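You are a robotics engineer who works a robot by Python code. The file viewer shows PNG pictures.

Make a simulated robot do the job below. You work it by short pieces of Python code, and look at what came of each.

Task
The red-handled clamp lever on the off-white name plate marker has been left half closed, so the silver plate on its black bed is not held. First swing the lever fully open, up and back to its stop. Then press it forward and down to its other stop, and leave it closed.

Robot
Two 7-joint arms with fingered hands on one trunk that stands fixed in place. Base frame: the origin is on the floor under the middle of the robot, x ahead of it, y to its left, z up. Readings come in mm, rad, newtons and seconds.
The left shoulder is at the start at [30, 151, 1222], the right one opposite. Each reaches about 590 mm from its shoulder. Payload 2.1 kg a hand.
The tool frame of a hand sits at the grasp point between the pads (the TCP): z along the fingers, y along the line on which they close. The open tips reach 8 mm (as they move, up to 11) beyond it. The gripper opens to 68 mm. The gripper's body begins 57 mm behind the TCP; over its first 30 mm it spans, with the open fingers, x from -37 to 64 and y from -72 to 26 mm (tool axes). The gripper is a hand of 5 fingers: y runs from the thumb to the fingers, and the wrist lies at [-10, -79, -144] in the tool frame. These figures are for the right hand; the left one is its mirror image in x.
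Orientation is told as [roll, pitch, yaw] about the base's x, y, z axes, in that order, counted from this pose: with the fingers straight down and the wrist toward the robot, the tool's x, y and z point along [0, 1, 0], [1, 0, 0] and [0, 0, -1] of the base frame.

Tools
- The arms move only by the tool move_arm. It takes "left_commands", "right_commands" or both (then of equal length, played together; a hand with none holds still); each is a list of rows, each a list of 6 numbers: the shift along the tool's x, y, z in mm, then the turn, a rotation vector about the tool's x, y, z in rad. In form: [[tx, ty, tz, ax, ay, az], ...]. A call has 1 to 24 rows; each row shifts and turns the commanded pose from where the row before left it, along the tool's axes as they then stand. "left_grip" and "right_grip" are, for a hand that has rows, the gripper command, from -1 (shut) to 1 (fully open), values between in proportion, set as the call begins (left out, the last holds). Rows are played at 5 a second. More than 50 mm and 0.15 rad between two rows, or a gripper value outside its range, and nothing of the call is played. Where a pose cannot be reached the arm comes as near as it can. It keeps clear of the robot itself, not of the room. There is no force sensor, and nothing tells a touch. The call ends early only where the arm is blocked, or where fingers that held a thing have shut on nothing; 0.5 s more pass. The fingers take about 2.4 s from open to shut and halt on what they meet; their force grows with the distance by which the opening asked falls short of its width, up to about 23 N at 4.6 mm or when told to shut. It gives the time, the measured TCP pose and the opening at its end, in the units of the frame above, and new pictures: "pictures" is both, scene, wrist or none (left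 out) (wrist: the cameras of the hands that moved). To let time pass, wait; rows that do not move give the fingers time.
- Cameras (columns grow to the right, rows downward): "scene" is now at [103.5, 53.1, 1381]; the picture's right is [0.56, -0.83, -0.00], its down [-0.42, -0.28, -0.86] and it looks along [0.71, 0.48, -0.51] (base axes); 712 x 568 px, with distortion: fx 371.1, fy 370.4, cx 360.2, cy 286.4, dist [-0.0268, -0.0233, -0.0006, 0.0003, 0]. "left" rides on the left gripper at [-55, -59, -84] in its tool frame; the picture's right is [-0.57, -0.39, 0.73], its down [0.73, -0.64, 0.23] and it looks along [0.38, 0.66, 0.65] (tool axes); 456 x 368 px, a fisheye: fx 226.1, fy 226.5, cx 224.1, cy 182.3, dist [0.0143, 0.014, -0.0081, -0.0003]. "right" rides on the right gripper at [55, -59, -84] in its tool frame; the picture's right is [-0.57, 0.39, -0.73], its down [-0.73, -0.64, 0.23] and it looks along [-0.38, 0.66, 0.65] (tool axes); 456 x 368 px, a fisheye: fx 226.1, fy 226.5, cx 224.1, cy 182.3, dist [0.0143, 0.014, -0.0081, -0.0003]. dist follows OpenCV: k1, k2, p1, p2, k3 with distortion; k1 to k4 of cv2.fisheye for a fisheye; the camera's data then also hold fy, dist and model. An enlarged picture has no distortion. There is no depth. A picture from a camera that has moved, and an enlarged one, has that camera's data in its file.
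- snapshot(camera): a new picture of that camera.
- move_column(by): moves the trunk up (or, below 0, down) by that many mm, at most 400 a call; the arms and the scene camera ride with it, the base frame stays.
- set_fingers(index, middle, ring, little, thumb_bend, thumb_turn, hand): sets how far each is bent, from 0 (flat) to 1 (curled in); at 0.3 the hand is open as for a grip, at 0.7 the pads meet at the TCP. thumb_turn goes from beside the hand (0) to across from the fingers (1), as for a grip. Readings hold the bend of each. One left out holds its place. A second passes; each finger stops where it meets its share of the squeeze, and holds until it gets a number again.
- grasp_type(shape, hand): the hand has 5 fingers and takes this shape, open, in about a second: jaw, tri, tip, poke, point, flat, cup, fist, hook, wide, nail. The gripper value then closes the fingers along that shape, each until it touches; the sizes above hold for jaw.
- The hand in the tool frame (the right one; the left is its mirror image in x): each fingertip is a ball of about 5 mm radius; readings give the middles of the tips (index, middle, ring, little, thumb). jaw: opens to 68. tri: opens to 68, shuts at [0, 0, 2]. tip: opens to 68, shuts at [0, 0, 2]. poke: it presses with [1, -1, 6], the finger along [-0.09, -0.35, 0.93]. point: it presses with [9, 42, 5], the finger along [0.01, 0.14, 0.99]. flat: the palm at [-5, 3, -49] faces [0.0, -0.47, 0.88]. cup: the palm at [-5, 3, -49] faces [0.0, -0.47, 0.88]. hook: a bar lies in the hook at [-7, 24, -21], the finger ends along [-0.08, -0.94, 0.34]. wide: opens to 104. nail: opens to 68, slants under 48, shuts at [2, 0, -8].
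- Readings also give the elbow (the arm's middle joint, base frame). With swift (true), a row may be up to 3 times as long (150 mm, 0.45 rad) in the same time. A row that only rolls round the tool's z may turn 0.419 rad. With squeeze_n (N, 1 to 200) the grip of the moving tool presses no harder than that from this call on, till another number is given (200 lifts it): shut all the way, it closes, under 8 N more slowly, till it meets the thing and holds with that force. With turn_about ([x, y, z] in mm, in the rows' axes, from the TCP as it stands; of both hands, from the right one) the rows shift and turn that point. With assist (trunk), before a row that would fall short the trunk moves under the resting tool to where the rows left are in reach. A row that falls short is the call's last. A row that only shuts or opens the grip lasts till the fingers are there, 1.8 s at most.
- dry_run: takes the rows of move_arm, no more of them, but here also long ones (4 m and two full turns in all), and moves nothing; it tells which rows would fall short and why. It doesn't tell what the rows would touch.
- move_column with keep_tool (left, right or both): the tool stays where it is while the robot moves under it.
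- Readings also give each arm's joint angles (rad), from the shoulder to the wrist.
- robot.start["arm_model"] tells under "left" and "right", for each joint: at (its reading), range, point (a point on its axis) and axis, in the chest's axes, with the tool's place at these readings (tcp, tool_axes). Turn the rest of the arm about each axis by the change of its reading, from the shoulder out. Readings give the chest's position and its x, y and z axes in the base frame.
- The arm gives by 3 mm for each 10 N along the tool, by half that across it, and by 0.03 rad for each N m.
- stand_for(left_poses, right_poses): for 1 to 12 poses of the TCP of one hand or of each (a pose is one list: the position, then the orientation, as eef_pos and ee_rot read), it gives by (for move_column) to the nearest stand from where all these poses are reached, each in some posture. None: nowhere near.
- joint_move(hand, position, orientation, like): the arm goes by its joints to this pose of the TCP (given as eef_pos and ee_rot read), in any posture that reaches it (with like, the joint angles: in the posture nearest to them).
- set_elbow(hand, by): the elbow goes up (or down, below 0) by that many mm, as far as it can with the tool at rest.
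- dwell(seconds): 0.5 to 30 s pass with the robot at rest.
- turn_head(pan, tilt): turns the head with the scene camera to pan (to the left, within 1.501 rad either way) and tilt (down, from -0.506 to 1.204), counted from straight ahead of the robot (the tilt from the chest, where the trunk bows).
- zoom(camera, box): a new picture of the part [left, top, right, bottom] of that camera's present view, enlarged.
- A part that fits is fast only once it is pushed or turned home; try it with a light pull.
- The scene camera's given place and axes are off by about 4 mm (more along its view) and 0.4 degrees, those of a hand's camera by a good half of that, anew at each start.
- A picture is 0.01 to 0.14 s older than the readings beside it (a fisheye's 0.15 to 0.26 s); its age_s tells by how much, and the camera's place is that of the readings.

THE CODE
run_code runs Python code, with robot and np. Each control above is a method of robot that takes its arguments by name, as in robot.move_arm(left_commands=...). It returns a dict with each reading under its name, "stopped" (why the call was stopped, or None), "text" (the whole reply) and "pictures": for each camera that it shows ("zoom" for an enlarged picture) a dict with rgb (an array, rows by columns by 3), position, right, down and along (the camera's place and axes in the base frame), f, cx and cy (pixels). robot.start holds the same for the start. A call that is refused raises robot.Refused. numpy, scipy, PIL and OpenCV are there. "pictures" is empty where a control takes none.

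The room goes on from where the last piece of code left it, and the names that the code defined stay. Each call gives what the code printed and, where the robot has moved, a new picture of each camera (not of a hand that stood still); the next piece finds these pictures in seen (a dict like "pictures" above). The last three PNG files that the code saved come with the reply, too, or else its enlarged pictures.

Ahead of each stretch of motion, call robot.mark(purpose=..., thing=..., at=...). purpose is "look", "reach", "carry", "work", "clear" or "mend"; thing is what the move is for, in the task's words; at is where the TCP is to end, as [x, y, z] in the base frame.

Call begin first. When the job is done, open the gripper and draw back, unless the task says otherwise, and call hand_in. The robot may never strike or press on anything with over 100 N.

Request:
begin()

```text
The code runs in /workdir/runs/start0.
time: 0.0
left_eef_pos: [90.3, 332.6, 1207.0]
left_ee_rot: [0.003, 0.005, 0.002]
left_grip_width: 67.5
left_shape: jaw
left_bend: [0.3, 0.3, 0.3, 0.3, 0.3, 0.97]
left_fingertips: [[-4.1, 36.9, 2.1], [7.1, 38.9, 3.6], [18.4, 38.1, 0.4], [27.8, 37.4, -13.2], [0.7, -39.2, 1.6]]
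left_joint angles: [2.293, 0.281, 0.96, 2.234, 1.148, 2.009, 0.522]
left_elbow: [179.8, 231.7, 1362.7]
right_eef_pos: [296.0, 54.6, 1250.2]
right_ee_rot: [-0.001, 0.002, 0.0]
right_grip_width: 68.1
right_shape: jaw
right_bend: [0.3, 0.3, 0.3, 0.3, 0.3, 0.97]
right_fingertips: [[3.8, 38.7, 2.2], [-7.0, 39.4, 2.9], [-18.5, 39.7, 0.1], [-27.7, 37.4, -12.7], [0.8, -39.0, 1.5]]
right_joint angles: [2.171, 0.127, -1.346, 1.686, -1.635, 1.792, -1.599]
right_elbow: [213.9, -153.8, 1345.5]
trunk travel left (down, up): [-462.0, 442.0]
chest position: [14.4, 2.0, 1222.8]
chest axes: [[0.9989, -0.0005, -0.0461], [0.0004, 1.0, -0.0016], [0.0461, 0.0016, 0.9989]]
head pan, tilt: [0.593, 0.532]
at 0 s; pictures: scene, right, left
```

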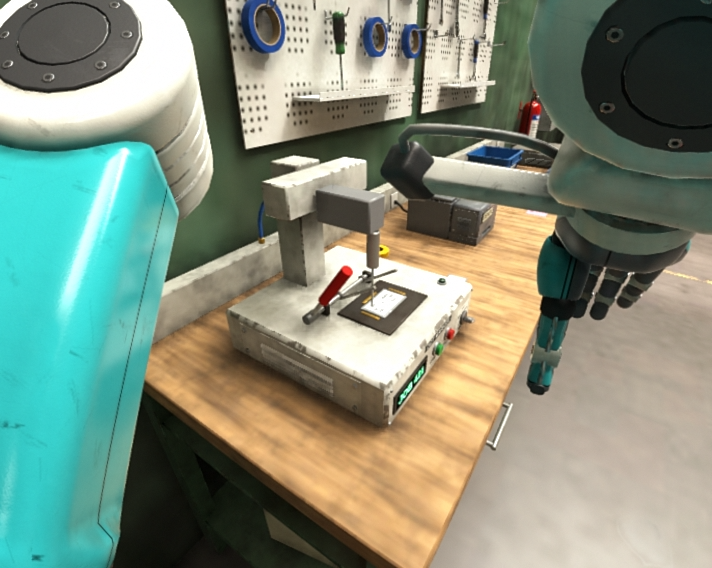

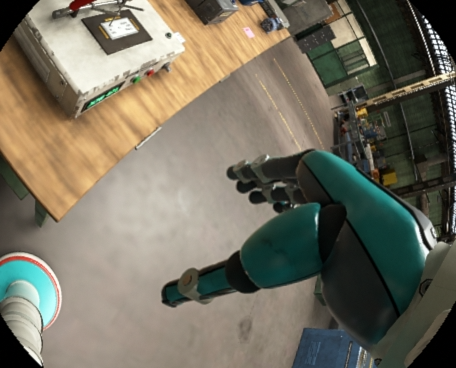

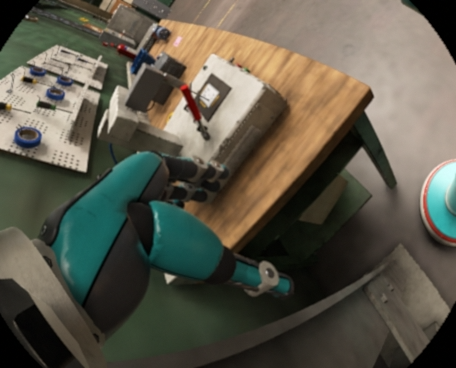

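```python
import pprint, os
from PIL import Image
s=robot.start
print(s.keys())
for k,v in s['pictures'].items():
    print(k,{a:b for a,b in v.items() if a!='rgb'})
pprint.pprint(s['arm_model'])
z1=robot.zoom(camera='scene',box=[290,245,410,341])
z2=robot.zoom(camera='left',box=[160,70,250,150])
z3=robot.zoom(camera='right',box=[40,0,160,70])
for z in (z1,z2,z3):
    print(z['text'])
    print({a:b for a,b in z['pictures']['zoom'].items() if a!='rgb'}, z['pictures']['zoom']['rgb'].shape)
```

```text
dict_keys(['stopped', 'text', 'time', 'left_eef_pos', 'left_ee_rot', 'left_grip_width', 'left_shape', 'left_bend', 'left_fingertips', 'left_joint angles', 'left_elbow', 'right_eef_pos', 'right_ee_rot', 'right_grip_width', 'right_shape', 'right_bend', 'right_fingertips', 'right_joint angles', 'right_elbow', 'trunk travel left (down, up)', 'chest position', 'chest axes', 'head pan, tilt', 'pictures', 'arm_model'])
scene {'position': array([ 103.5,   53.1, 1381. ]), 'right': array([ 5.587e-01, -8.294e-01, -5.000e-04]), 'down': array([-0.4238, -0.2849, -0.8598]), 'along': array([ 0.7129,  0.4805, -0.5107]), 'f': 371.1, 'cx': 360.2, 'cy': 286.4, 'fy': 370.4, 'dist': array([-0.0268, -0.0233, -0.0006,  0.0003,  0.    ]), 'model': 'radial', 'age_s': 0.067}
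right {'position': array([ 238.6,  108.9, 1334. ]), 'right': array([ 0.3879, -0.5662,  0.7273]), 'down': array([-0.6417, -0.7323, -0.2279]), 'along': array([ 0.6617, -0.3782, -0.6474]), 'f': 226.1, 'cx': 224.1, 'cy': 182.3, 'fy': 226.5, 'dist': array([ 0.0143,  0.014 , -0.0081, -0.0003]), 'model': 'fisheye', 'age_s': 0.197}
left {'position': array([  32.9,  277.5, 1290.5]), 'right': array([-0.3883, -0.5659, -0.7273]), 'down': array([-0.6421,  0.7322, -0.227 ]), 'along': array([ 0.661 ,  0.3789, -0.6477]), 'f': 226.1, 'cx': 224.1, 'cy': 182.3, 'fy': 226.5, 'dist': array([ 0.0143,  0.014 , -0.0081, -0.0003]), 'model': 'fisheye', 'age_s': 0.211}
{'left': {'at': [2.29284, 0.28082, 0.96045, 2.23385, 1.14843, 2.00905, 0.52133],
          'axis': [[0.0001, -1.0, -0.0016],
                   [-0.6634, -0.0012, 0.7483],
                   [-0.719, -0.2762, -0.6378],
                   [-0.4247, -0.5519, 0.7177],
                   [0.8762, -0.4502, 0.1723],
                   [-0.382, -0.8665, -0.3212],
                   [-0.6379, -0.0042, 0.7701]],
          'point': [[16.0, 89.7, 0.3],
                    [16.0, 148.9, 0.4],
                    [63.1, 167.0, 42.1],
                    [159.0, 229.2, 146.7],
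                    [108.3, 276.0, 152.7],
                    [-11.8, 337.7, 129.1],
                    [23.3, 338.0, 86.8]],
          'range': [[-1.15192, 2.96706],
                    [-0.40143, 2.56563],
                    [-2.56563, 2.56563],
                    [0.03491, 2.51327],
                    [-2.86234, 2.86234],
                    [-2.00713, 2.00713],
                    [-3.00197, 3.00197]],
          'slides': [False, False, False, False, False, False, False],
          'tcp': [73.9, 328.6, -11.0],
          'tool_axes': [[-0.0018, 1.0, 0.004],
                        [0.9989, 0.0016, 0.046],
                        [0.046, 0.004, -0.9989]]},
 'right': {'at': [2.17171,
                  0.12706,
                  -1.34617,
                  1.68599,
                  -1.63572,
                  1.7921,
                  -1.59925],
           'axis': [[0.0001, -1.0, -0.0016],
                    [0.5681, 0.0013, -0.823],
                    [0.8164, -0.1275, 0.5633],
                    [-0.577, -0.2223, 0.7859],
                    [-0.1187, 0.9749, 0.1886],
                    [-0.7689, 0.0299, -0.6387],
                    [0.639, 0.0015, -0.7692]],
           'point': [[16.0, -93.6, 0.0],
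                     [16.0, -152.8, -0.1],
                     [69.5, -161.1, 36.8],
                     [193.6, -156.1, 129.4],
                     [206.5, -93.6, 156.5],
                     [190.2, 40.0, 182.3],
                     [225.3, 40.1, 140.0]],
           'range': [[-1.15192, 2.96706],
                     [-0.40143, 2.56563],
                     [-2.56563, 2.56563],
                     [0.03491, 2.51327],
                     [-2.86234, 2.86234],
                     [-2.00713, 2.00713],
                     [-3.00197, 3.00197]],
           'slides': [False, False, False, False, False, False, False],
           'tcp': [276.2, 50.2, 42.4],
           'tool_axes': [[0.0001, 1.0, 0.0021],
                         [0.9989, -0.0002, 0.0474],
                         [0.0474, 0.002, -0.9989]]}}
5.93 times; it has an f, cx and cy of its own
{'position': array([ 103.5,   53.1, 1381. ]), 'right': array([ 5.587e-01, -8.294e-01, -5.000e-04]), 'down': array([-0.4238, -0.2849, -0.8598]), 'along': array([ 0.7129,  0.4805, -0.5107]), 'f': 2199.2, 'cx': 416.6, 'cy': 245.9, 'age_s': 0.067} (571, 712, 3)
4.57 times; it has an f, cx and cy of its own
{'position': array([  32.9,  277.5, 1290.5]), 'right': array([-0.3883, -0.5659, -0.7273]), 'down': array([-0.6421,  0.7322, -0.227 ]), 'along': array([ 0.661 ,  0.3789, -0.6477]), 'f': 1033.3, 'cx': 326.9, 'cy': 588.2, 'age_s': 0.211} (456, 456, 3)
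1.76 times; it has an f, cx and cy of its own
{'position': array([ 238.6,  108.9, 1334. ]), 'right': array([ 0.3879, -0.5662,  0.7273]), 'down': array([-0.6417, -0.7323, -0.2279]), 'along': array([ 0.6617, -0.3782, -0.6474]), 'f': 397.1, 'cx': 581.5, 'cy': 625.2, 'age_s': 0.197} (456, 456, 3)
at 0 s; pictures: 002_zoom.png, 003_zoom.png, 004_zoom.png
```

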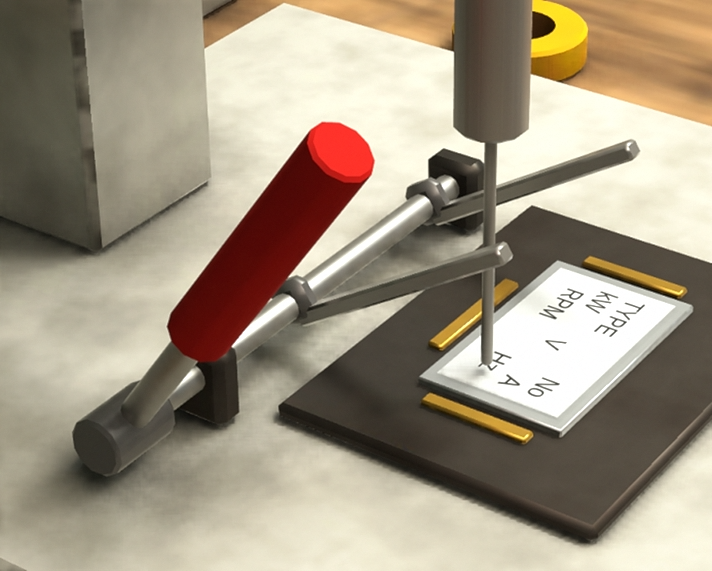

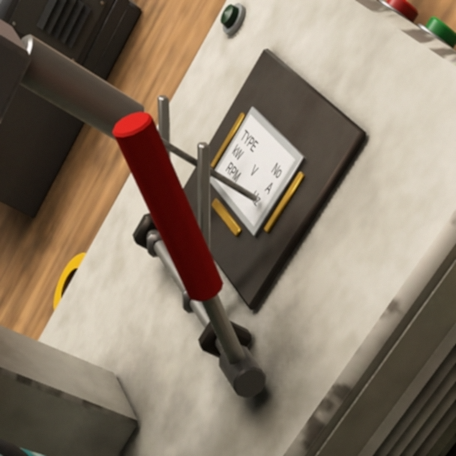

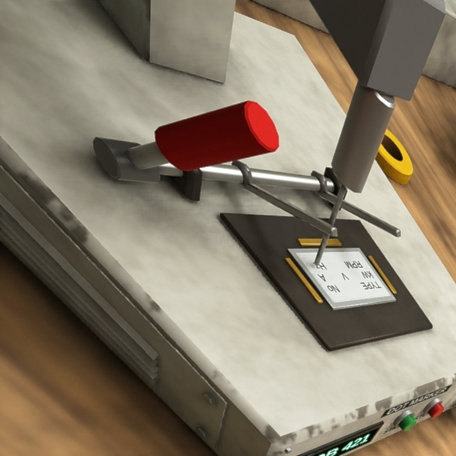

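```python
import cv2
Z=[z['pictures']['zoom'] for z in (z1,z2,z3)]
def ray(c,uv):
    u,v=uv
    if 'dist' in c and c.get('dist') is not None:
        K=np.array([[c['f'],0,c['cx']],[0,c.get('fy',c['f']),c['cy']],[0,0,1.]])
        p=np.array([[[u,v]]],float)
        if c['model']=='fisheye': x,y=cv2.fisheye.undistortPoints(p,K,np.array(c['dist'],float)).ravel()
        else: x,y=cv2.undistortPoints(p,K,np.array(c['dist'],float)).ravel()
    else:
        x=(u-c['cx'])/c['f']; y=(v-c['cy'])/c['f']
    d=x*np.array(c['right'])+y*np.array(c['down'])+np.array(c['along'])
    return np.array(c['position'],float), d/np.linalg.norm(d)
def proj(c,P):
    P=np.atleast_2d(P).astype(float)-np.array(c['position'])
    Q=np.stack([P@np.array(c['right']),P@np.array(c['down']),P@np.array(c['along'])],1)
    if 'dist' in c and c.get('dist') is not None:
        K=np.array([[c['f'],0,c['cx']],[0,c.get('fy',c['f']),c['cy']],[0,0,1.]])
        if c['model']=='fisheye': return cv2.fisheye.projectPoints(Q[None],np.zeros(3),np.zeros(3),K,np.array(c['dist'],float))[0].reshape(-1,2)
        return cv2.projectPoints(Q,np.zeros(3),np.zeros(3),K,np.array(c['dist'],float))[0].reshape(-1,2)
    return np.stack([Q[:,0]/Q[:,2]*c['f']+c['cx'],Q[:,1]/Q[:,2]*c['f']+c['cy']],1)
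def tri(obs):
    A=np.zeros((3,3));b=np.zeros(3);R=[]
    for c,uv in obs:
        o,d=ray(c,uv);M=np.eye(3)-np.outer(d,d);A+=M;b+=M@o;R.append((o,M))
    P=np.linalg.solve(A,b)
    return P,[round(float(np.linalg.norm(M@(P-o))),1) for o,M in R]
np.set_printoptions(precision=3,suppress=True,linewidth=150)
pts={'tip':[(341,151),(133,124),(261,125)],'hubend':[(96,446),(249,383),(105,160)],
'bedNL':[(279,407),(253,310),(220,214)],'bedF':[(594,536),(368,135),(329,349)],'bedFR':[None,(267,49),(432,327)],
'pin':[(487,366),(257,200),(318,263)],'fing1':[(503,251),(203,146),(334,233)],'fing2':[(632,149),(163,99),(398,233)],
'plateA':[(418,380),(210,173),(287,249)],'plateB':[(560,433),(256,236),(330,310)],'plateC':[(693,307),(304,157),(397,301)],'plateD':[(558,262),(251,107),(351,250)],
'col1':[(98,250),(138,425),(150,63)],'col2':[(210,181),(118,375),(224,83)]}
T={}
for k,v in pts.items():
    P,e=tri([(c,uv) for c,uv in zip(Z,v) if uv is not None]);T[k]=P;print(k,P,e)
a=robot.zoom(camera='scene',box=[210,140,490,430])
b=robot.zoom(camera='left',box=[90,40,300,200])
c=robot.zoom(camera='right',box=[10,0,200,130])
```

```text
tip [ 519.727  354.333 1100.969] [4.7, 5.7, 2.3]
hubend [505.483 439.021 978.589] [5.3, 4.6, 2.4]
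bedNL [572.174 419.216 962.074] [5.6, 6.2, 2.9]
bedF [572.867 301.143 960.592] [4.5, 6.1, 2.9]
bedFR [736.29  299.62  956.819] [3.0, 3.0]
pin [623.926 370.863 969.572] [4.6, 6.0, 4.0]
fing1 [ 610.592  358.091 1023.011] [5.5, 5.1, 2.4]
fing2 [ 693.541  358.345 1022.568] [5.2, 5.7, 2.4]
plateA [ 554.454  352.777 1022.61 ] [8.5, 11.5, 6.8]
plateB [690.538 388.293 898.938] [3.7, 17.2, 15.8]
plateC [741.133 351.838 918.696] [19.3, 31.2, 12.5]
plateD [ 596.462  329.912 1030.052] [9.6, 17.9, 8.7]
col1 [621.833 539.227 957.861] [6.6, 6.1, 3.8]
col2 [682.574 535.331 959.647] [6.6, 7.5, 3.6]
at 0 s; pictures: 005_zoom.png, 006_zoom.png, 007_zoom.png
```

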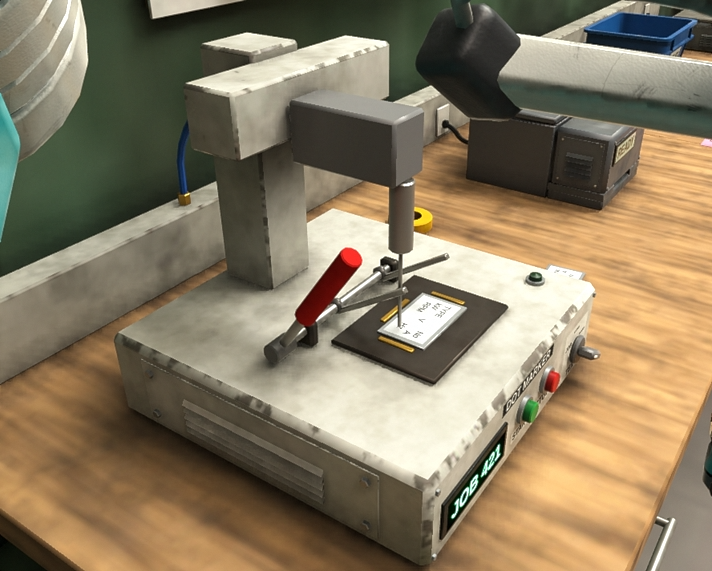

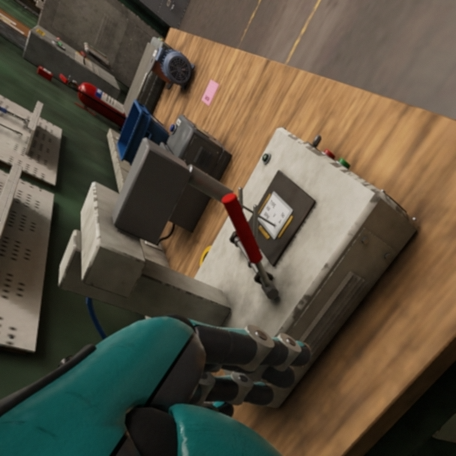

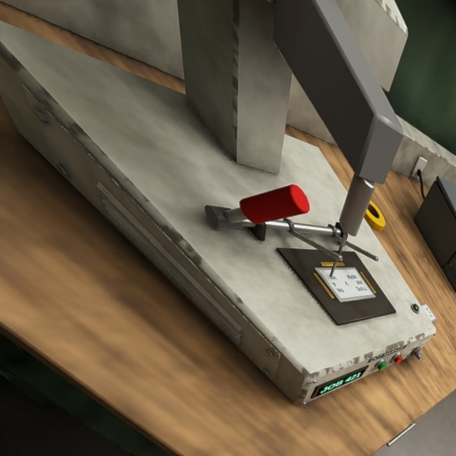

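```python
ZA=[z['pictures']['zoom'] for z in (a,b,c)]
def up(c,name,box=None,sc=2,grid=True):
    im=c['rgb'] 
    if box is None: box=[0,0,im.shape[1],im.shape[0]]
    l,t,r,bt=box
    o=cv2.resize(np.ascontiguousarray(im[t:bt,l:r]),None,fx=sc,fy=sc,interpolation=cv2.INTER_CUBIC)
    Image.fromarray(o).save(name)
up(Z[0],'a.png',sc=2);up(Z[1],'b.png',sc=3);up(Z[2],'c.png',sc=3)
```

```text
at 0 s; pictures: a.png, b.png, c.png
```

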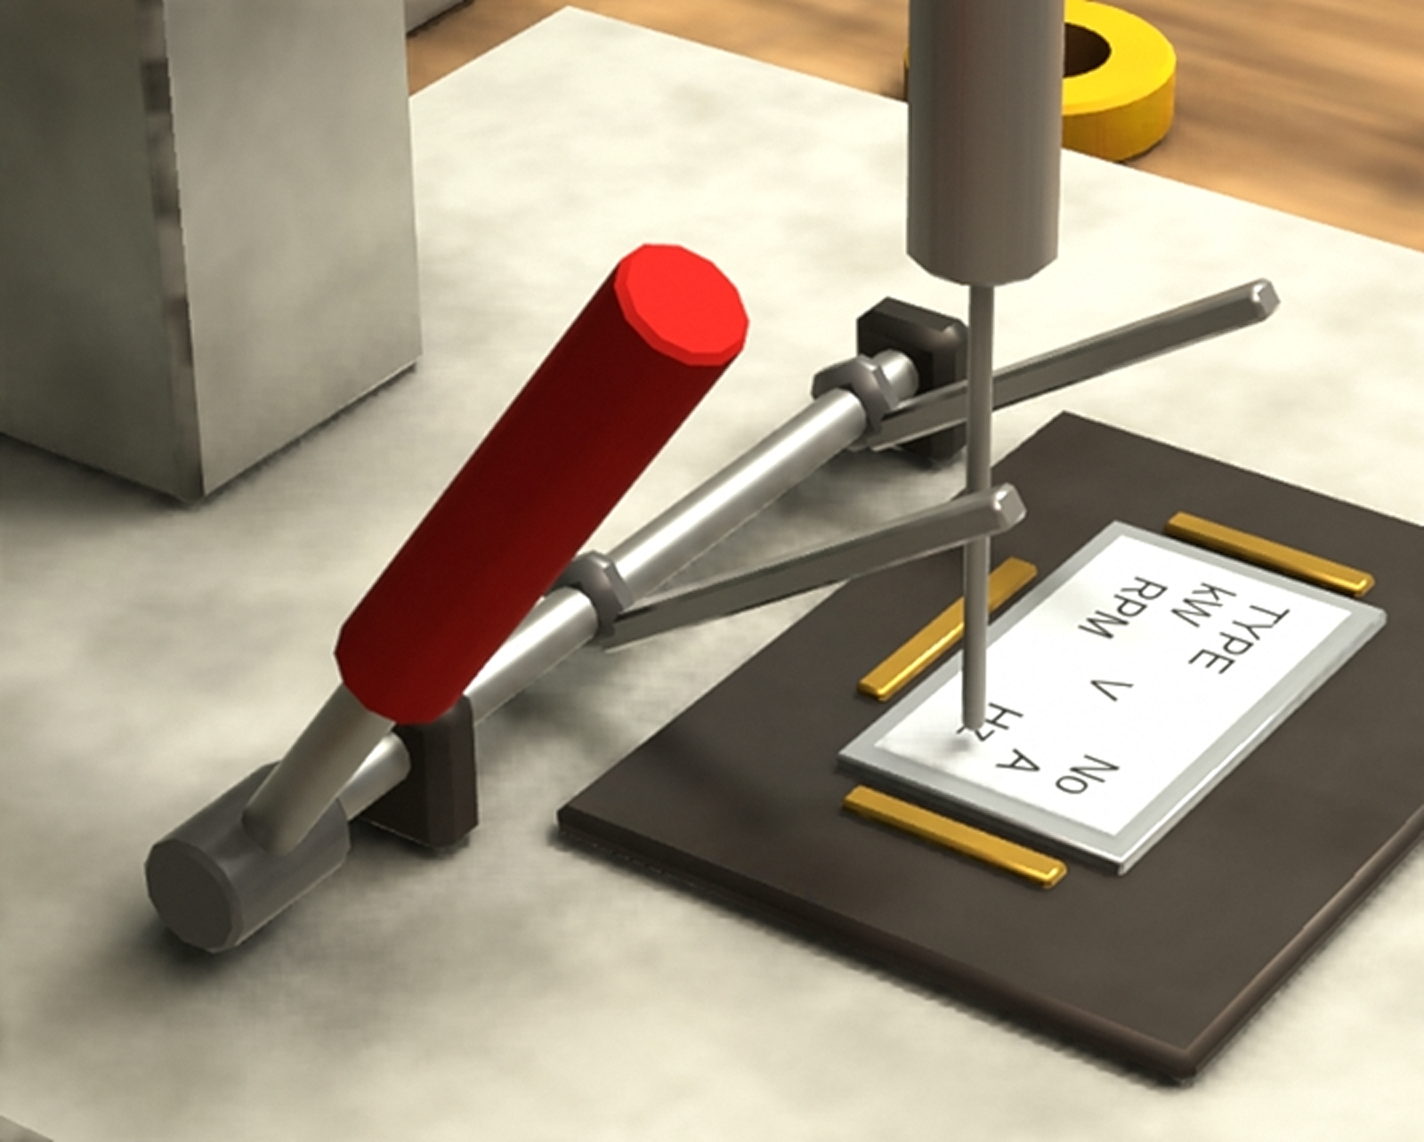

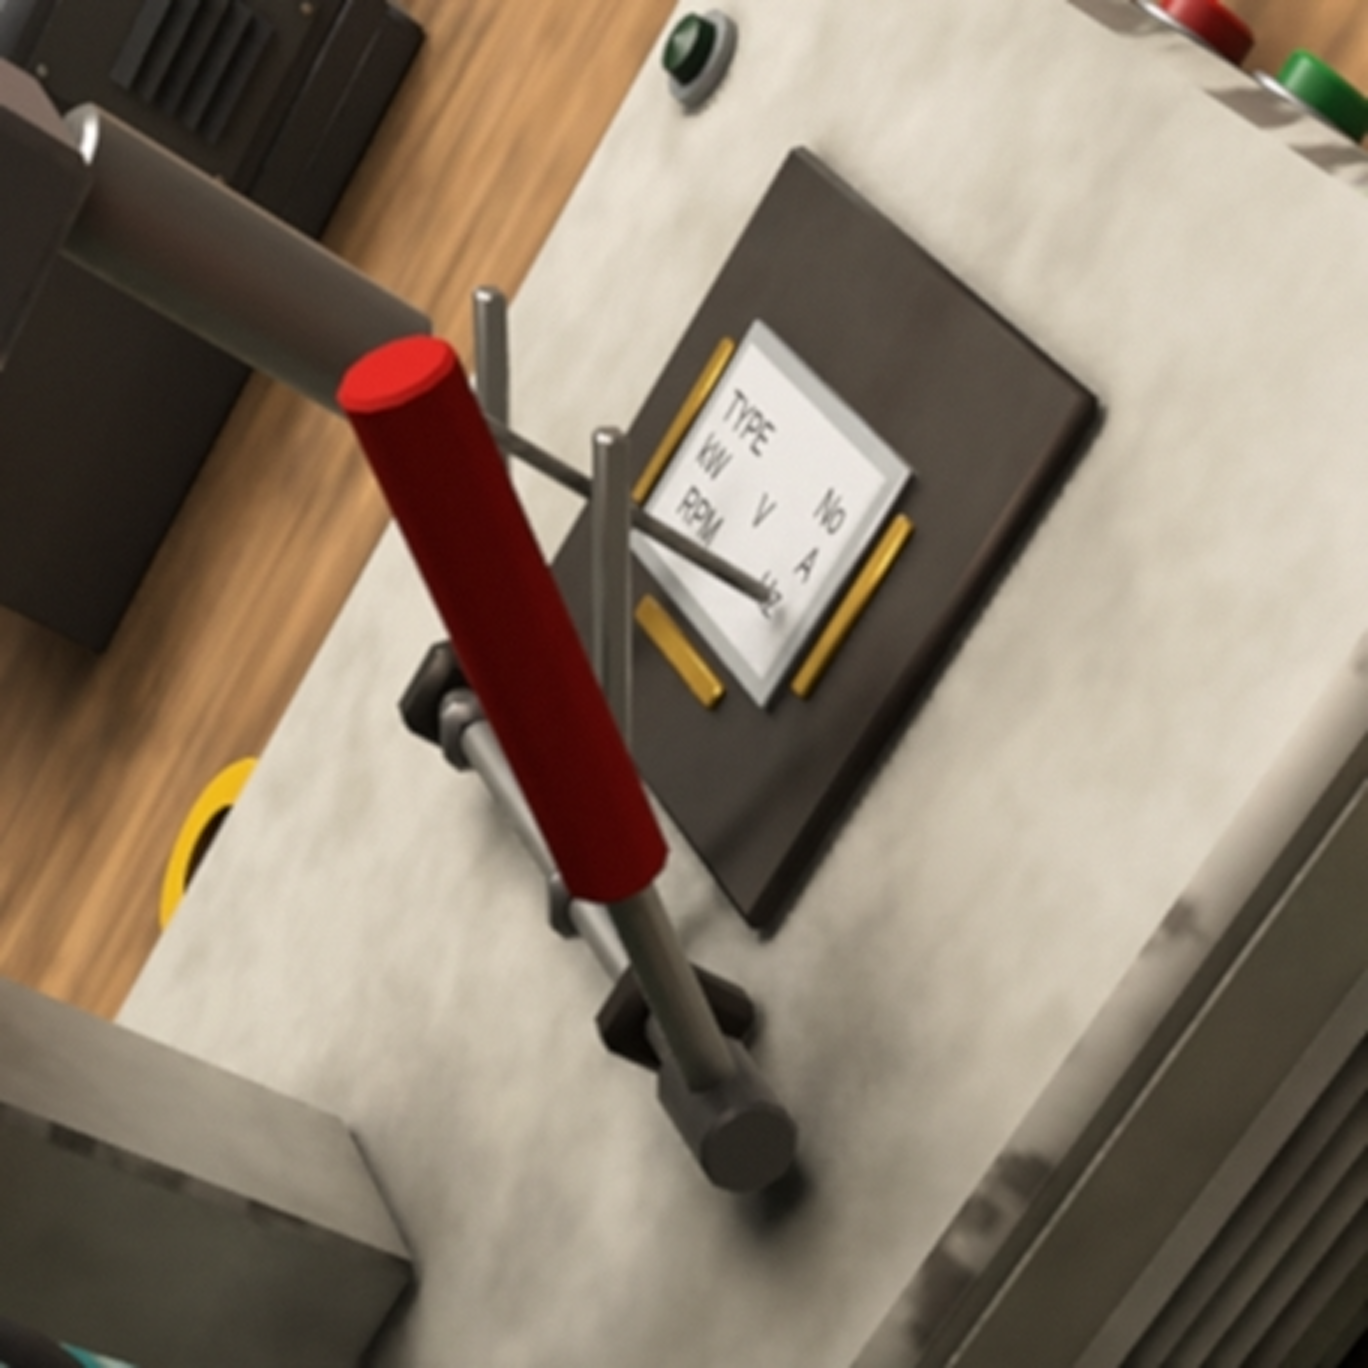

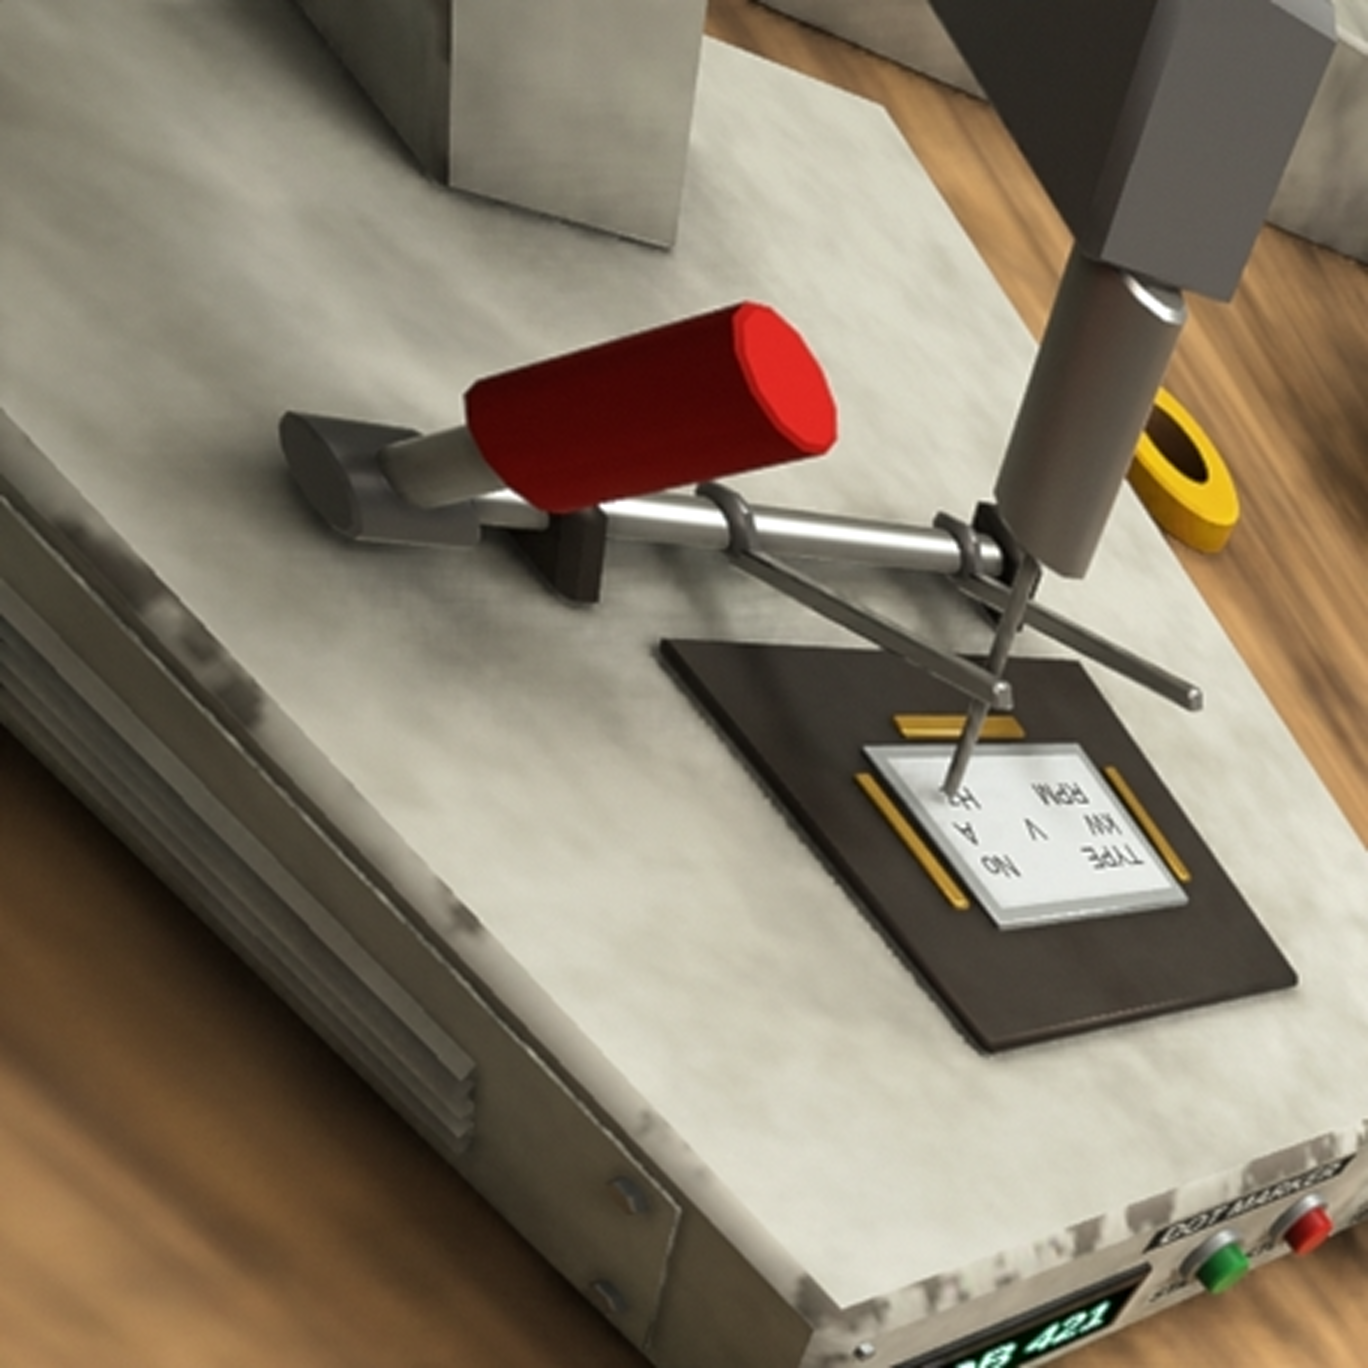

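```python
from scipy.optimize import least_squares
from scipy.spatial.transform import Rotation as Rot, Slerp
def sc(uv,k): return None if uv is None else ((uv[0]+.5)/k-.5,(uv[1]+.5)/k-.5)
raw={'tip':[(682,303),(398,374),(785,378)],'hubend':[(190,894),(749,1148),(315,474)],
'bedNL':[(559,810),(756,921),(664,641)],'bedF':[(1189,1056),(1098,399),(989,1041)],'bedFR':[None,(799,148),(1296,978)],'bedBR':[(1065,412),None,(1079,661)],
'pin':[(974,728),(771,599),(951,791)],'fing1':[(1009,505),(609,437),(1002,694)],'fing2':[(1265,298),(487,296),(1195,698)],
'plateA':[(838,754),(762,707),(864,747)],'plateB':[(1122,863),(914,471),(1001,923)],'plateC':[(1385,612),(757,320),(1187,902)],'plateD':[(1116,521),None,(1081,744)],
'col1':[(200,499),(413,1268),(448,186)],'col2':[(421,360),(350,1124),(672,248)],'baseBR':[(568,7),None,(884,106)],'V':[(1110,689),(763,510),(1036,830)]}
OBS=[]
names=['scene','left','right']
for k,v in raw.items():
    for i,(uv,kk) in enumerate(zip(v,(2,3,3))):
        if uv is not None: OBS.append((k,names[i],Z[i],sc(uv,kk),1.0))
raw2={'baseFL':[(430,479),(377,194),(304,374)],'lamp':[(535,276),(265,158),(416,308)],'headFLb':[(394,187),None,(357,176)],'headFLt':[(394,127),(145,139),(376,116)],'baseFLb':[(428,566),(417,225),(301,404)]}
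for k,v in raw2.items():
    for i,uv in enumerate(v):
        if uv is not None: OBS.append((k,names[i],ZA[i],uv,2.0))
def corr(c,p):
    c=dict(c);M=np.stack([c['right'],c['down'],c['along']],1)
    c['position']=np.array(c['position'])+M@p[:3]
    M=M@Rot.from_rotvec(p[3:]).as_matrix()
    c['right'],c['down'],c['along']=M.T
    return c
def BA(OBS,verbose=True):
    keys=sorted({o[0] for o in OBS})
    P0=np.array([tri([(o[2],o[3]) for o in OBS if o[0]==k])[0] for k in keys])
    sg={'scene':np.r_[2.5,2.5,4,[np.radians(.3)]*3],'left':np.r_[1.5,1.5,2.2,[np.radians(.18)]*3],'right':np.r_[1.5,1.5,2.2,[np.radians(.18)]*3]}
    def res(x):
        cp={n:x[6*i:6*i+6]*sg[n] for i,n in enumerate(names)};P=dict(zip(keys,x[18:].reshape(-1,3)))
        r=list(x[:18])
        for k,n,c,uv,s_ in OBS: r+=list((proj(corr(c,cp[n]),P[k])[0]-uv)/s_)
        for g in (['bedNL','bedF','bedFR','bedBR'],['plateA','plateB','plateC','plateD'],['fing1','fing2']):
            z=np.array([P[k][2] for k in g]);r+=list((z-z.mean())/.4)
        z=np.array([P[k][2] for k in ['baseBR','baseFL','col1','col2']]);r+=list((z-z.mean())/2)
        return np.array(r)
    o=least_squares(res,np.r_[np.zeros(18),P0.ravel()])
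    cov=np.linalg.inv(o.jac.T@o.jac);sd=np.sqrt(np.diag(cov))[18:].reshape(-1,3)
    P=dict(zip(keys,o.x[18:].reshape(-1,3)))
    if verbose:
        print('cost',o.cost,len(o.fun),o.x[:18].reshape(3,6))
        for k,s_ in zip(keys,sd): print(k,P[k],s_)
    return P,{n:o.x[6*i:6*i+6]*sg[n] for i,n in enumerate(names)}
P,CP=BA(OBS)
d=P['tip']-P['hubend'];print(np.hypot(d[1],d[2]),np.degrees(np.arctan2(d[2],-d[1])))
t=robot.zoom(camera='scene',box=[500,300,620,410])['pictures']['zoom']
R0=np.array([[0,1,0],[1,0,0],[0,0,-1.]]).T
def Rof(rpy): return Rot.from_euler('xyz',rpy).as_matrix()@R0
def rpyof(R): return Rot.from_matrix(R@R0.T).as_euler('xyz')
th=np.array(s['right_eef_pos'])+Rof(s['right_ee_rot'])@np.array(s['right_fingertips'][4])
print(proj(t,th),proj(corr(t,CP['scene']),th))
```

```text
cost 28.39349157714473 154 [[ 0.151  1.091  0.742 -0.586  1.36  -0.32 ]
 [-1.429  0.145  0.028 -0.093 -1.01  -0.35 ]
 [ 0.066  0.934  0.282  0.016  0.036 -0.941]]
V [653.174 359.854 963.903] [6.471 2.787 4.576]
baseBR [838.055 612.499 955.769] [9.895 6.436 5.261]
baseFL [468.262 245.826 955.925] [4.796 2.13  5.012]
baseFLb [471.936 241.259 855.331] [5.991 2.607 7.929]
bedBR [736.318 418.838 959.607] [7.325 3.354 4.447]
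bedF [577.338 301.098 959.507] [5.34  2.136 4.416]
bedFR [734.592 301.065 959.573] [7.278 2.378 4.462]
bedNL [576.151 419.207 959.719] [5.38  3.195 4.424]
col1 [624.087 538.322 955.941] [6.356 4.67  4.762]
col2 [688.464 537.467 955.759] [7.294 4.819 4.89 ]
fing1 [ 616.322  359.039 1019.01 ] [5.802 2.652 3.855]
fing2 [ 699.811  359.106 1018.877] [6.863 2.752 3.896]
headFLb [ 605.5    366.612 1127.204] [37.435 24.658 19.338]
headFLt [ 586.262  355.087 1191.212] [6.642 3.524 2.618]
hubend [509.036 439.874 975.079] [4.539 3.213 4.123]
lamp [814.295 301.072 958.077] [14.692  4.269  8.216]
pin [626.834 370.77  966.42 ] [6.066 2.824 4.469]
plateA [611.717 387.842 963.114] [5.846 2.954 4.466]
plateB [611.42  332.921 963.037] [5.819 2.448 4.462]
plateC [702.295 332.912 962.967] [6.956 2.547 4.497]
plateD [702.404 387.588 963.028] [6.976 3.059 4.488]
tip [ 523.595  355.174 1097.823] [4.315 2.323 2.777]
149.13201735572014 55.39227543929515
[[211.616 433.455]] [[204.757 406.68 ]]
at 0 s; pictures: 008_zoom.png
```

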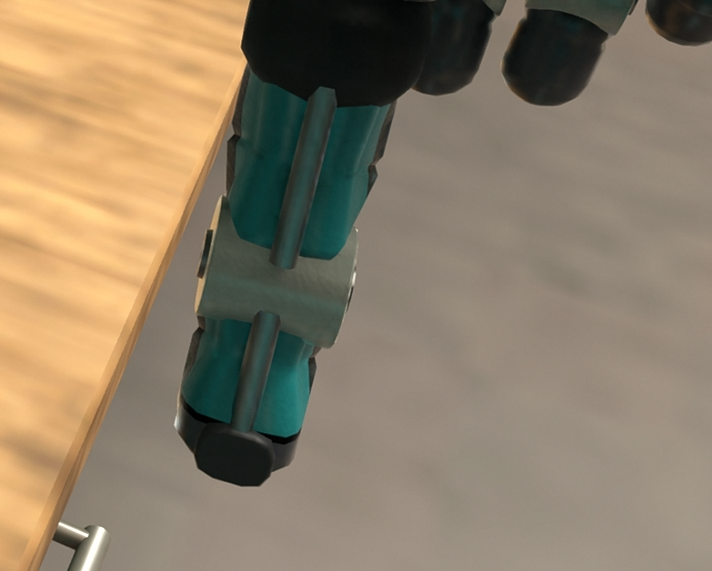

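```python
ZC=[corr(c_,CP[n]) for c_,n in zip(ZA,names)]
for k,v in {'beamFLt':[(231,97),(82,280),None],'beamFLb':[(238,160),(127,292),None],'beamFRt':[(389,42),(94,182),(407,32)],'headBLb':[(294,161),(150,238),(274,40)],'headBLt':[(291,100),(113,222),None]}.items():
    print(k,tri([(c_,uv) for c_,uv in zip(ZC,v) if uv is not None]))
def onplane(c,uv,ax,val):
    o,d=ray(c,uv);return o+d*(val-o[ax])/d[ax]
print('beam back-left top at y=538',onplane(ZC[0],(186,85),1,538),onplane(ZC[0],(195,147),1,538))
S0=corr(s['pictures']['scene'],CP['scene'])
for uv in [(145,380),(430,567),(520,355),(370,567),(160,330)]: print(uv,onplane(S0,uv,2,855))
H=np.array([523.5,440,975.])
def u(th): th=np.radians(th);return np.array([0,-np.cos(th),np.sin(th)])
def gpose(th,phi,psi=0,r=125):
    # at th=0: tool x=+y (to the hub); phi pitches the fingers toward +x; psi yaws about the lever's normal
    R=Rot.from_euler('x',-np.radians(th)).as_matrix()@Rot.from_euler('z',np.radians(psi)).as_matrix()@Rot.from_euler('y',-np.radians(phi)).as_matrix()@R0
    return H+r*u(th),R
for phi in (20,35,48,60):
  for psi in (0,25):
    ps=[]
    for th_ in (15,55,90,105):
        p,R=gpose(th_,phi,psi);ps.append(list(map(float,np.r_[p,rpyof(R)])))
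    print(phi,psi,robot.stand_for(left_poses=ps)['text'],'|',robot.stand_for(left_poses=ps[:3])['text'])
```

```text
beamFLt (array([ 618.704,  574.208, 1181.629]), [11.9, 11.9])
beamFLb (array([ 609.944,  563.871, 1121.096]), [12.3, 12.3])
beamFRt (array([ 776.859,  484.543, 1205.054]), [1.8, 1.5, 1.0])
headBLb (array([ 590.626,  466.694, 1137.382]), [2.4, 4.0, 2.0])
headBLt (array([ 595.437,  470.849, 1189.689]), [0.3, 0.3])
beam back-left top at y=538 [ 535.711  538.    1206.328] [ 536.773  538.    1149.867]
(145, 380) [302.922 684.493 855.   ]
(430, 567) [321.789  92.546 855.   ]
(520, 355) [786.246  99.374 855.   ]
(370, 567) [281.463 154.009 855.   ]
(160, 330) [410.813 808.195 855.   ]
20 0 by: None | by: None
20 25 by: None | by: None
35 0 by: None | by: None
35 25 by: None | by: None
48 0 by: None | by: None
48 25 by: None | by: None
60 0 by: None | by: None
60 25 by: None | by: None
at 0 s; pictures: scene
```

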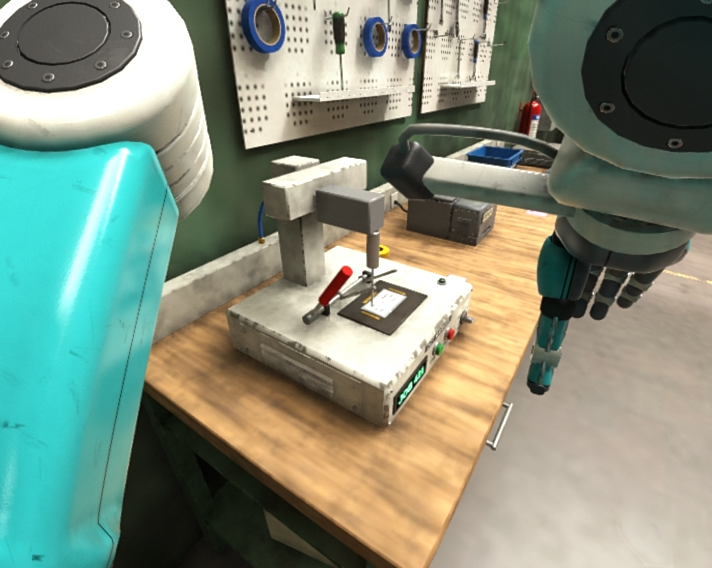

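```python
AM=s['arm_model']['left']
ax_=np.array(AM['axis']);pt_=np.array(AM['point']);q0=np.array(AM['at']);rng=np.array(AM['range'])
tcp0=np.array(AM['tcp']);TA0=np.array(AM['tool_axes']).T
def fk(q):
    R=np.eye(3);t=np.zeros(3);J=[]
    for i in range(7):
        J.append(R@pt_[i]+t)
        Ri=Rot.from_rotvec(ax_[i]/np.linalg.norm(ax_[i])*(q[i]-q0[i])).as_matrix()
        t=t+R@(pt_[i]-Ri@pt_[i]);R=R@Ri
    return R@tcp0+t,R@TA0,np.array(J)
for q4 in (0.035,.1,.2,.3,.4,.6,.8):
    p,R,J=fk(np.array([0,0,0,q4,0,0,0]));print(q4,np.linalg.norm(J[5]-J[1]),np.linalg.norm(p-J[1]))
print(fk(np.zeros(7)))
def L(p,R): return list(map(float,np.r_[p,rpyof(R)]))
Rf=Rot.from_euler('y',-np.radians(61)).as_matrix()@R0
for z in (1400,1222,1100,1000,900,800):
    out=[]
    for x in (560,590,610,630,660,700,750,800):
        out.append((x,robot.stand_for(left_poses=[L([x,151,z],Rf)]).get('by')))
    print(z,out)
```

```text
0.035 420.6491240063729 584.008745983556
0.1 421.8368796514052 585.6263362583489
0.2 422.79530194178824 586.9841042027942
0.3 422.6985978324044 586.9679101573109
0.4 421.54701016203336 585.5778023238076
0.6 416.0933939091946 578.6965080683151
0.8 406.48921003414017 566.4226319407578
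(array([  -5.546,  139.992, -582.046]), array([[-0.   ,  0.801, -0.599],
       [ 1.   ,  0.001,  0.001],
       [ 0.001, -0.599, -0.801]]), array([[  16.   ,   89.7  ,    0.3  ],
       [  15.994,  148.9  ,    0.387],
       [  16.145,  149.026,  -65.072],
       [  42.054,  149.252, -217.832],
       [  16.919,  149.34 , -282.368],
       [  17.339,  149.551, -419.436],
       [  17.52 ,  149.716, -474.403]]))
1400 [(560, 200.0), (590, None), (610, None), (630, None), (660, None), (700, None), (750, None), (800, None)]
1222 [(560, 0.0), (590, 0.0), (610, None), (630, None), (660, None), (700, None), (750, None), (800, None)]
1100 [(560, -100.0), (590, -100.0), (610, None), (630, None), (660, None), (700, None), (750, None), (800, None)]
1000 [(560, -300.0), (590, -300.0), (610, -300.0), (630, None), (660, None), (700, None), (750, None), (800, None)]
900 [(560, -300.0), (590, -400.0), (610, -400.0), (630, -400.0), (660, None), (700, None), (750, None), (800, None)]
800 [(560, -400.0), (590, -400.0), (610, -400.0), (630, -400.0), (660, None), (700, None), (750, None), (800, None)]
at 0 s; pictures: scene
```

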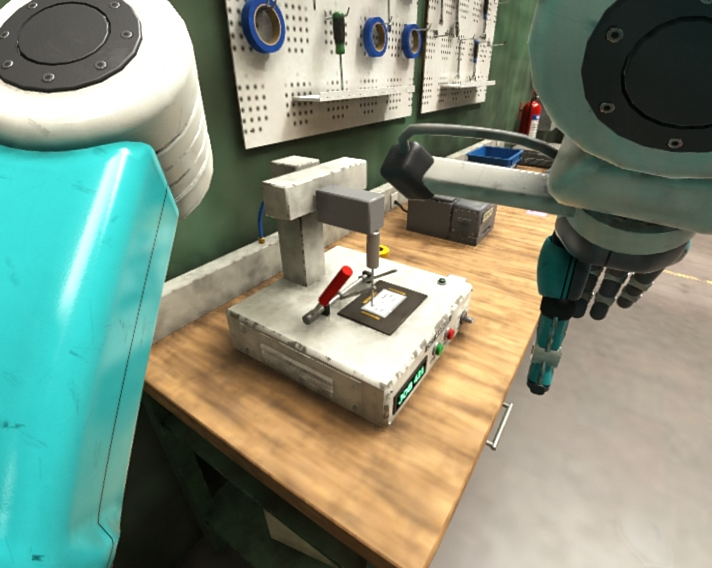

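```python
import time
t0=time.time()
for z in (1222,1122,1022):
    lo,hi=585,640;by=None
    for i in range(5):
        m=(lo+hi)/2;r=robot.stand_for(left_poses=[L([m,151,z],Rf)]).get('by')
        if r is None: hi=m
        else: lo=m;by=r
    print(z,lo,hi,by,time.time()-t0)
def rows(p,R,poses):
    out=[]
    for p2,R2 in poses:
        out.append([float(x) for x in np.r_[R.T@(np.array(p2)-p),Rot.from_matrix(R.T@R2).as_rotvec()]]);p,R=np.array(p2),R2
    return out
pS=np.array(s['left_eef_pos']);RS=Rof(s['left_ee_rot'])
sh=np.array([30.4,151,1222.7])
Rz=Rot.from_euler('z',np.radians(30)).as_matrix()
for D in (560,575,583,590,600):
    r=robot.dry_run(left_commands=rows(pS,RS,[(sh+Rz@[400,0,-30],Rz@Rf),(sh+Rz@[D,0,0],Rz@Rf)]))
    print(D,r['text'])
print(r.keys())
```

```text
1222 595.3125 597.03125 0.0 0.6829042434692383
1122 602.1875 603.90625 -100.0 1.338352918624878
1022 615.9375 617.65625 -300.0 2.0288689136505127
560 left hand would fall short: row 1, 2 (row 1: joint 5 at its end (1 is at the shoulder); short by 45.0 mm and 0.175 rad; another posture of the arm reaches the last pose; with assist the robot looks for a place from which the rows are in reach)
left fingertips at the last pose, as now bent (base frame): [[534.0, 436.0, 1256.0], [530.0, 446.0, 1257.0], [522.0, 454.0, 1258.0], [506.0, 457.0, 1263.0], [499.0, 420.0, 1189.0]]
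575 left hand would fall short: row 1, 2 (row 1: joint 5 at its end (1 is at the shoulder); short by 45.0 mm and 0.175 rad; another posture of the arm reaches the last pose; with assist the robot looks for a place from which the rows are in reach)
left fingertips at the last pose, as now bent (base frame): [[547.0, 443.0, 1256.0], [543.0, 454.0, 1257.0], [535.0, 462.0, 1258.0], [519.0, 464.0, 1263.0], [512.0, 428.0, 1190.0]]
583 left hand would fall short: row 1, 2 (row 1: joint 5 at its end (1 is at the shoulder); short by 45.0 mm and 0.175 rad; another posture of the arm reaches the last pose; with assist the robot looks for a place from which the rows are in reach)
left fingertips at the last pose, as now bent (base frame): [[554.0, 447.0, 1256.0], [550.0, 458.0, 1257.0], [542.0, 466.0, 1258.0], [526.0, 468.0, 1263.0], [519.0, 432.0, 1190.0]]
590 left hand would fall short: row 1, 2 (row 1: joint 5 at its end (1 is at the shoulder); short by 45.0 mm and 0.175 rad; no clear posture reaches the last pose from here; with assist the robot looks for a place from which the rows are in reach)
left fingertips at the last pose, as now bent (base frame): [[560.0, 451.0, 1257.0], [556.0, 461.0, 1257.0], [548.0, 469.0, 1258.0], [532.0, 472.0, 1263.0], [525.0, 435.0, 1190.0]]
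600 left hand would fall short: row 1, 2 (row 1: joint 5 at its end (1 is at the shoulder); short by 45.0 mm and 0.175 rad; no clear posture reaches the last pose from here; with assist the robot looks for a place from which the rows are in reach)
left fingertips at the last pose, as now bent (base frame): [[569.0, 456.0, 1256.0], [564.0, 466.0, 1257.0], [557.0, 474.0, 1258.0], [541.0, 477.0, 1263.0], [534.0, 440.0, 1190.0]]
dict_keys(['stopped', 'text', 'left hand would fall short', 'left fingertips at the last pose, as now bent (base frame)', 'pictures'])
at 0 s; pictures: scene
```

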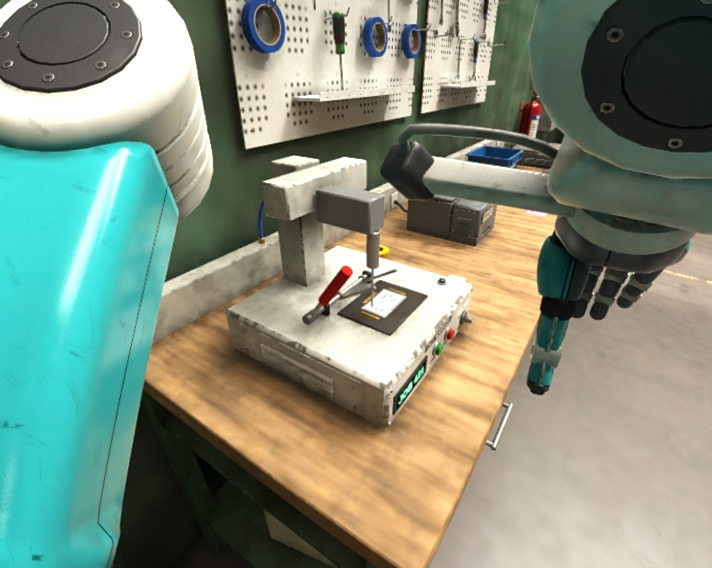

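```python
up(s['pictures']['left'],'a.png',sc=2.5);up(s['pictures']['right'],'b.png',sc=2.5)
SL=corr(s['pictures']['left'],CP['left']);SR=corr(s['pictures']['right'],CP['right'])
print('corner',tri([(SL,(370,88)),(SR,(58,221))]))
print('leg foot',tri([(SL,(394,187)),(SR,(40,226))]))
print('ring',tri([(SL,(421,203)),(SR,(61,290))]))
print('base corner',onplane(SL,(400,245),2,200),onplane(SL,(400,245),2,0))
```

```text
corner (array([302.406, 100.901, 854.12 ]), [2.4, 2.4])
leg foot (array([330.532, 146.632, -79.435]), [8.9, 8.9])
ring (array([139.72 ,  96.89 , 722.763]), [123.5, 123.5])
base corner [ 69.745 335.787 200.   ] [ 76.359 346.206   0.   ]
at 0 s; pictures: a.png, b.png
```

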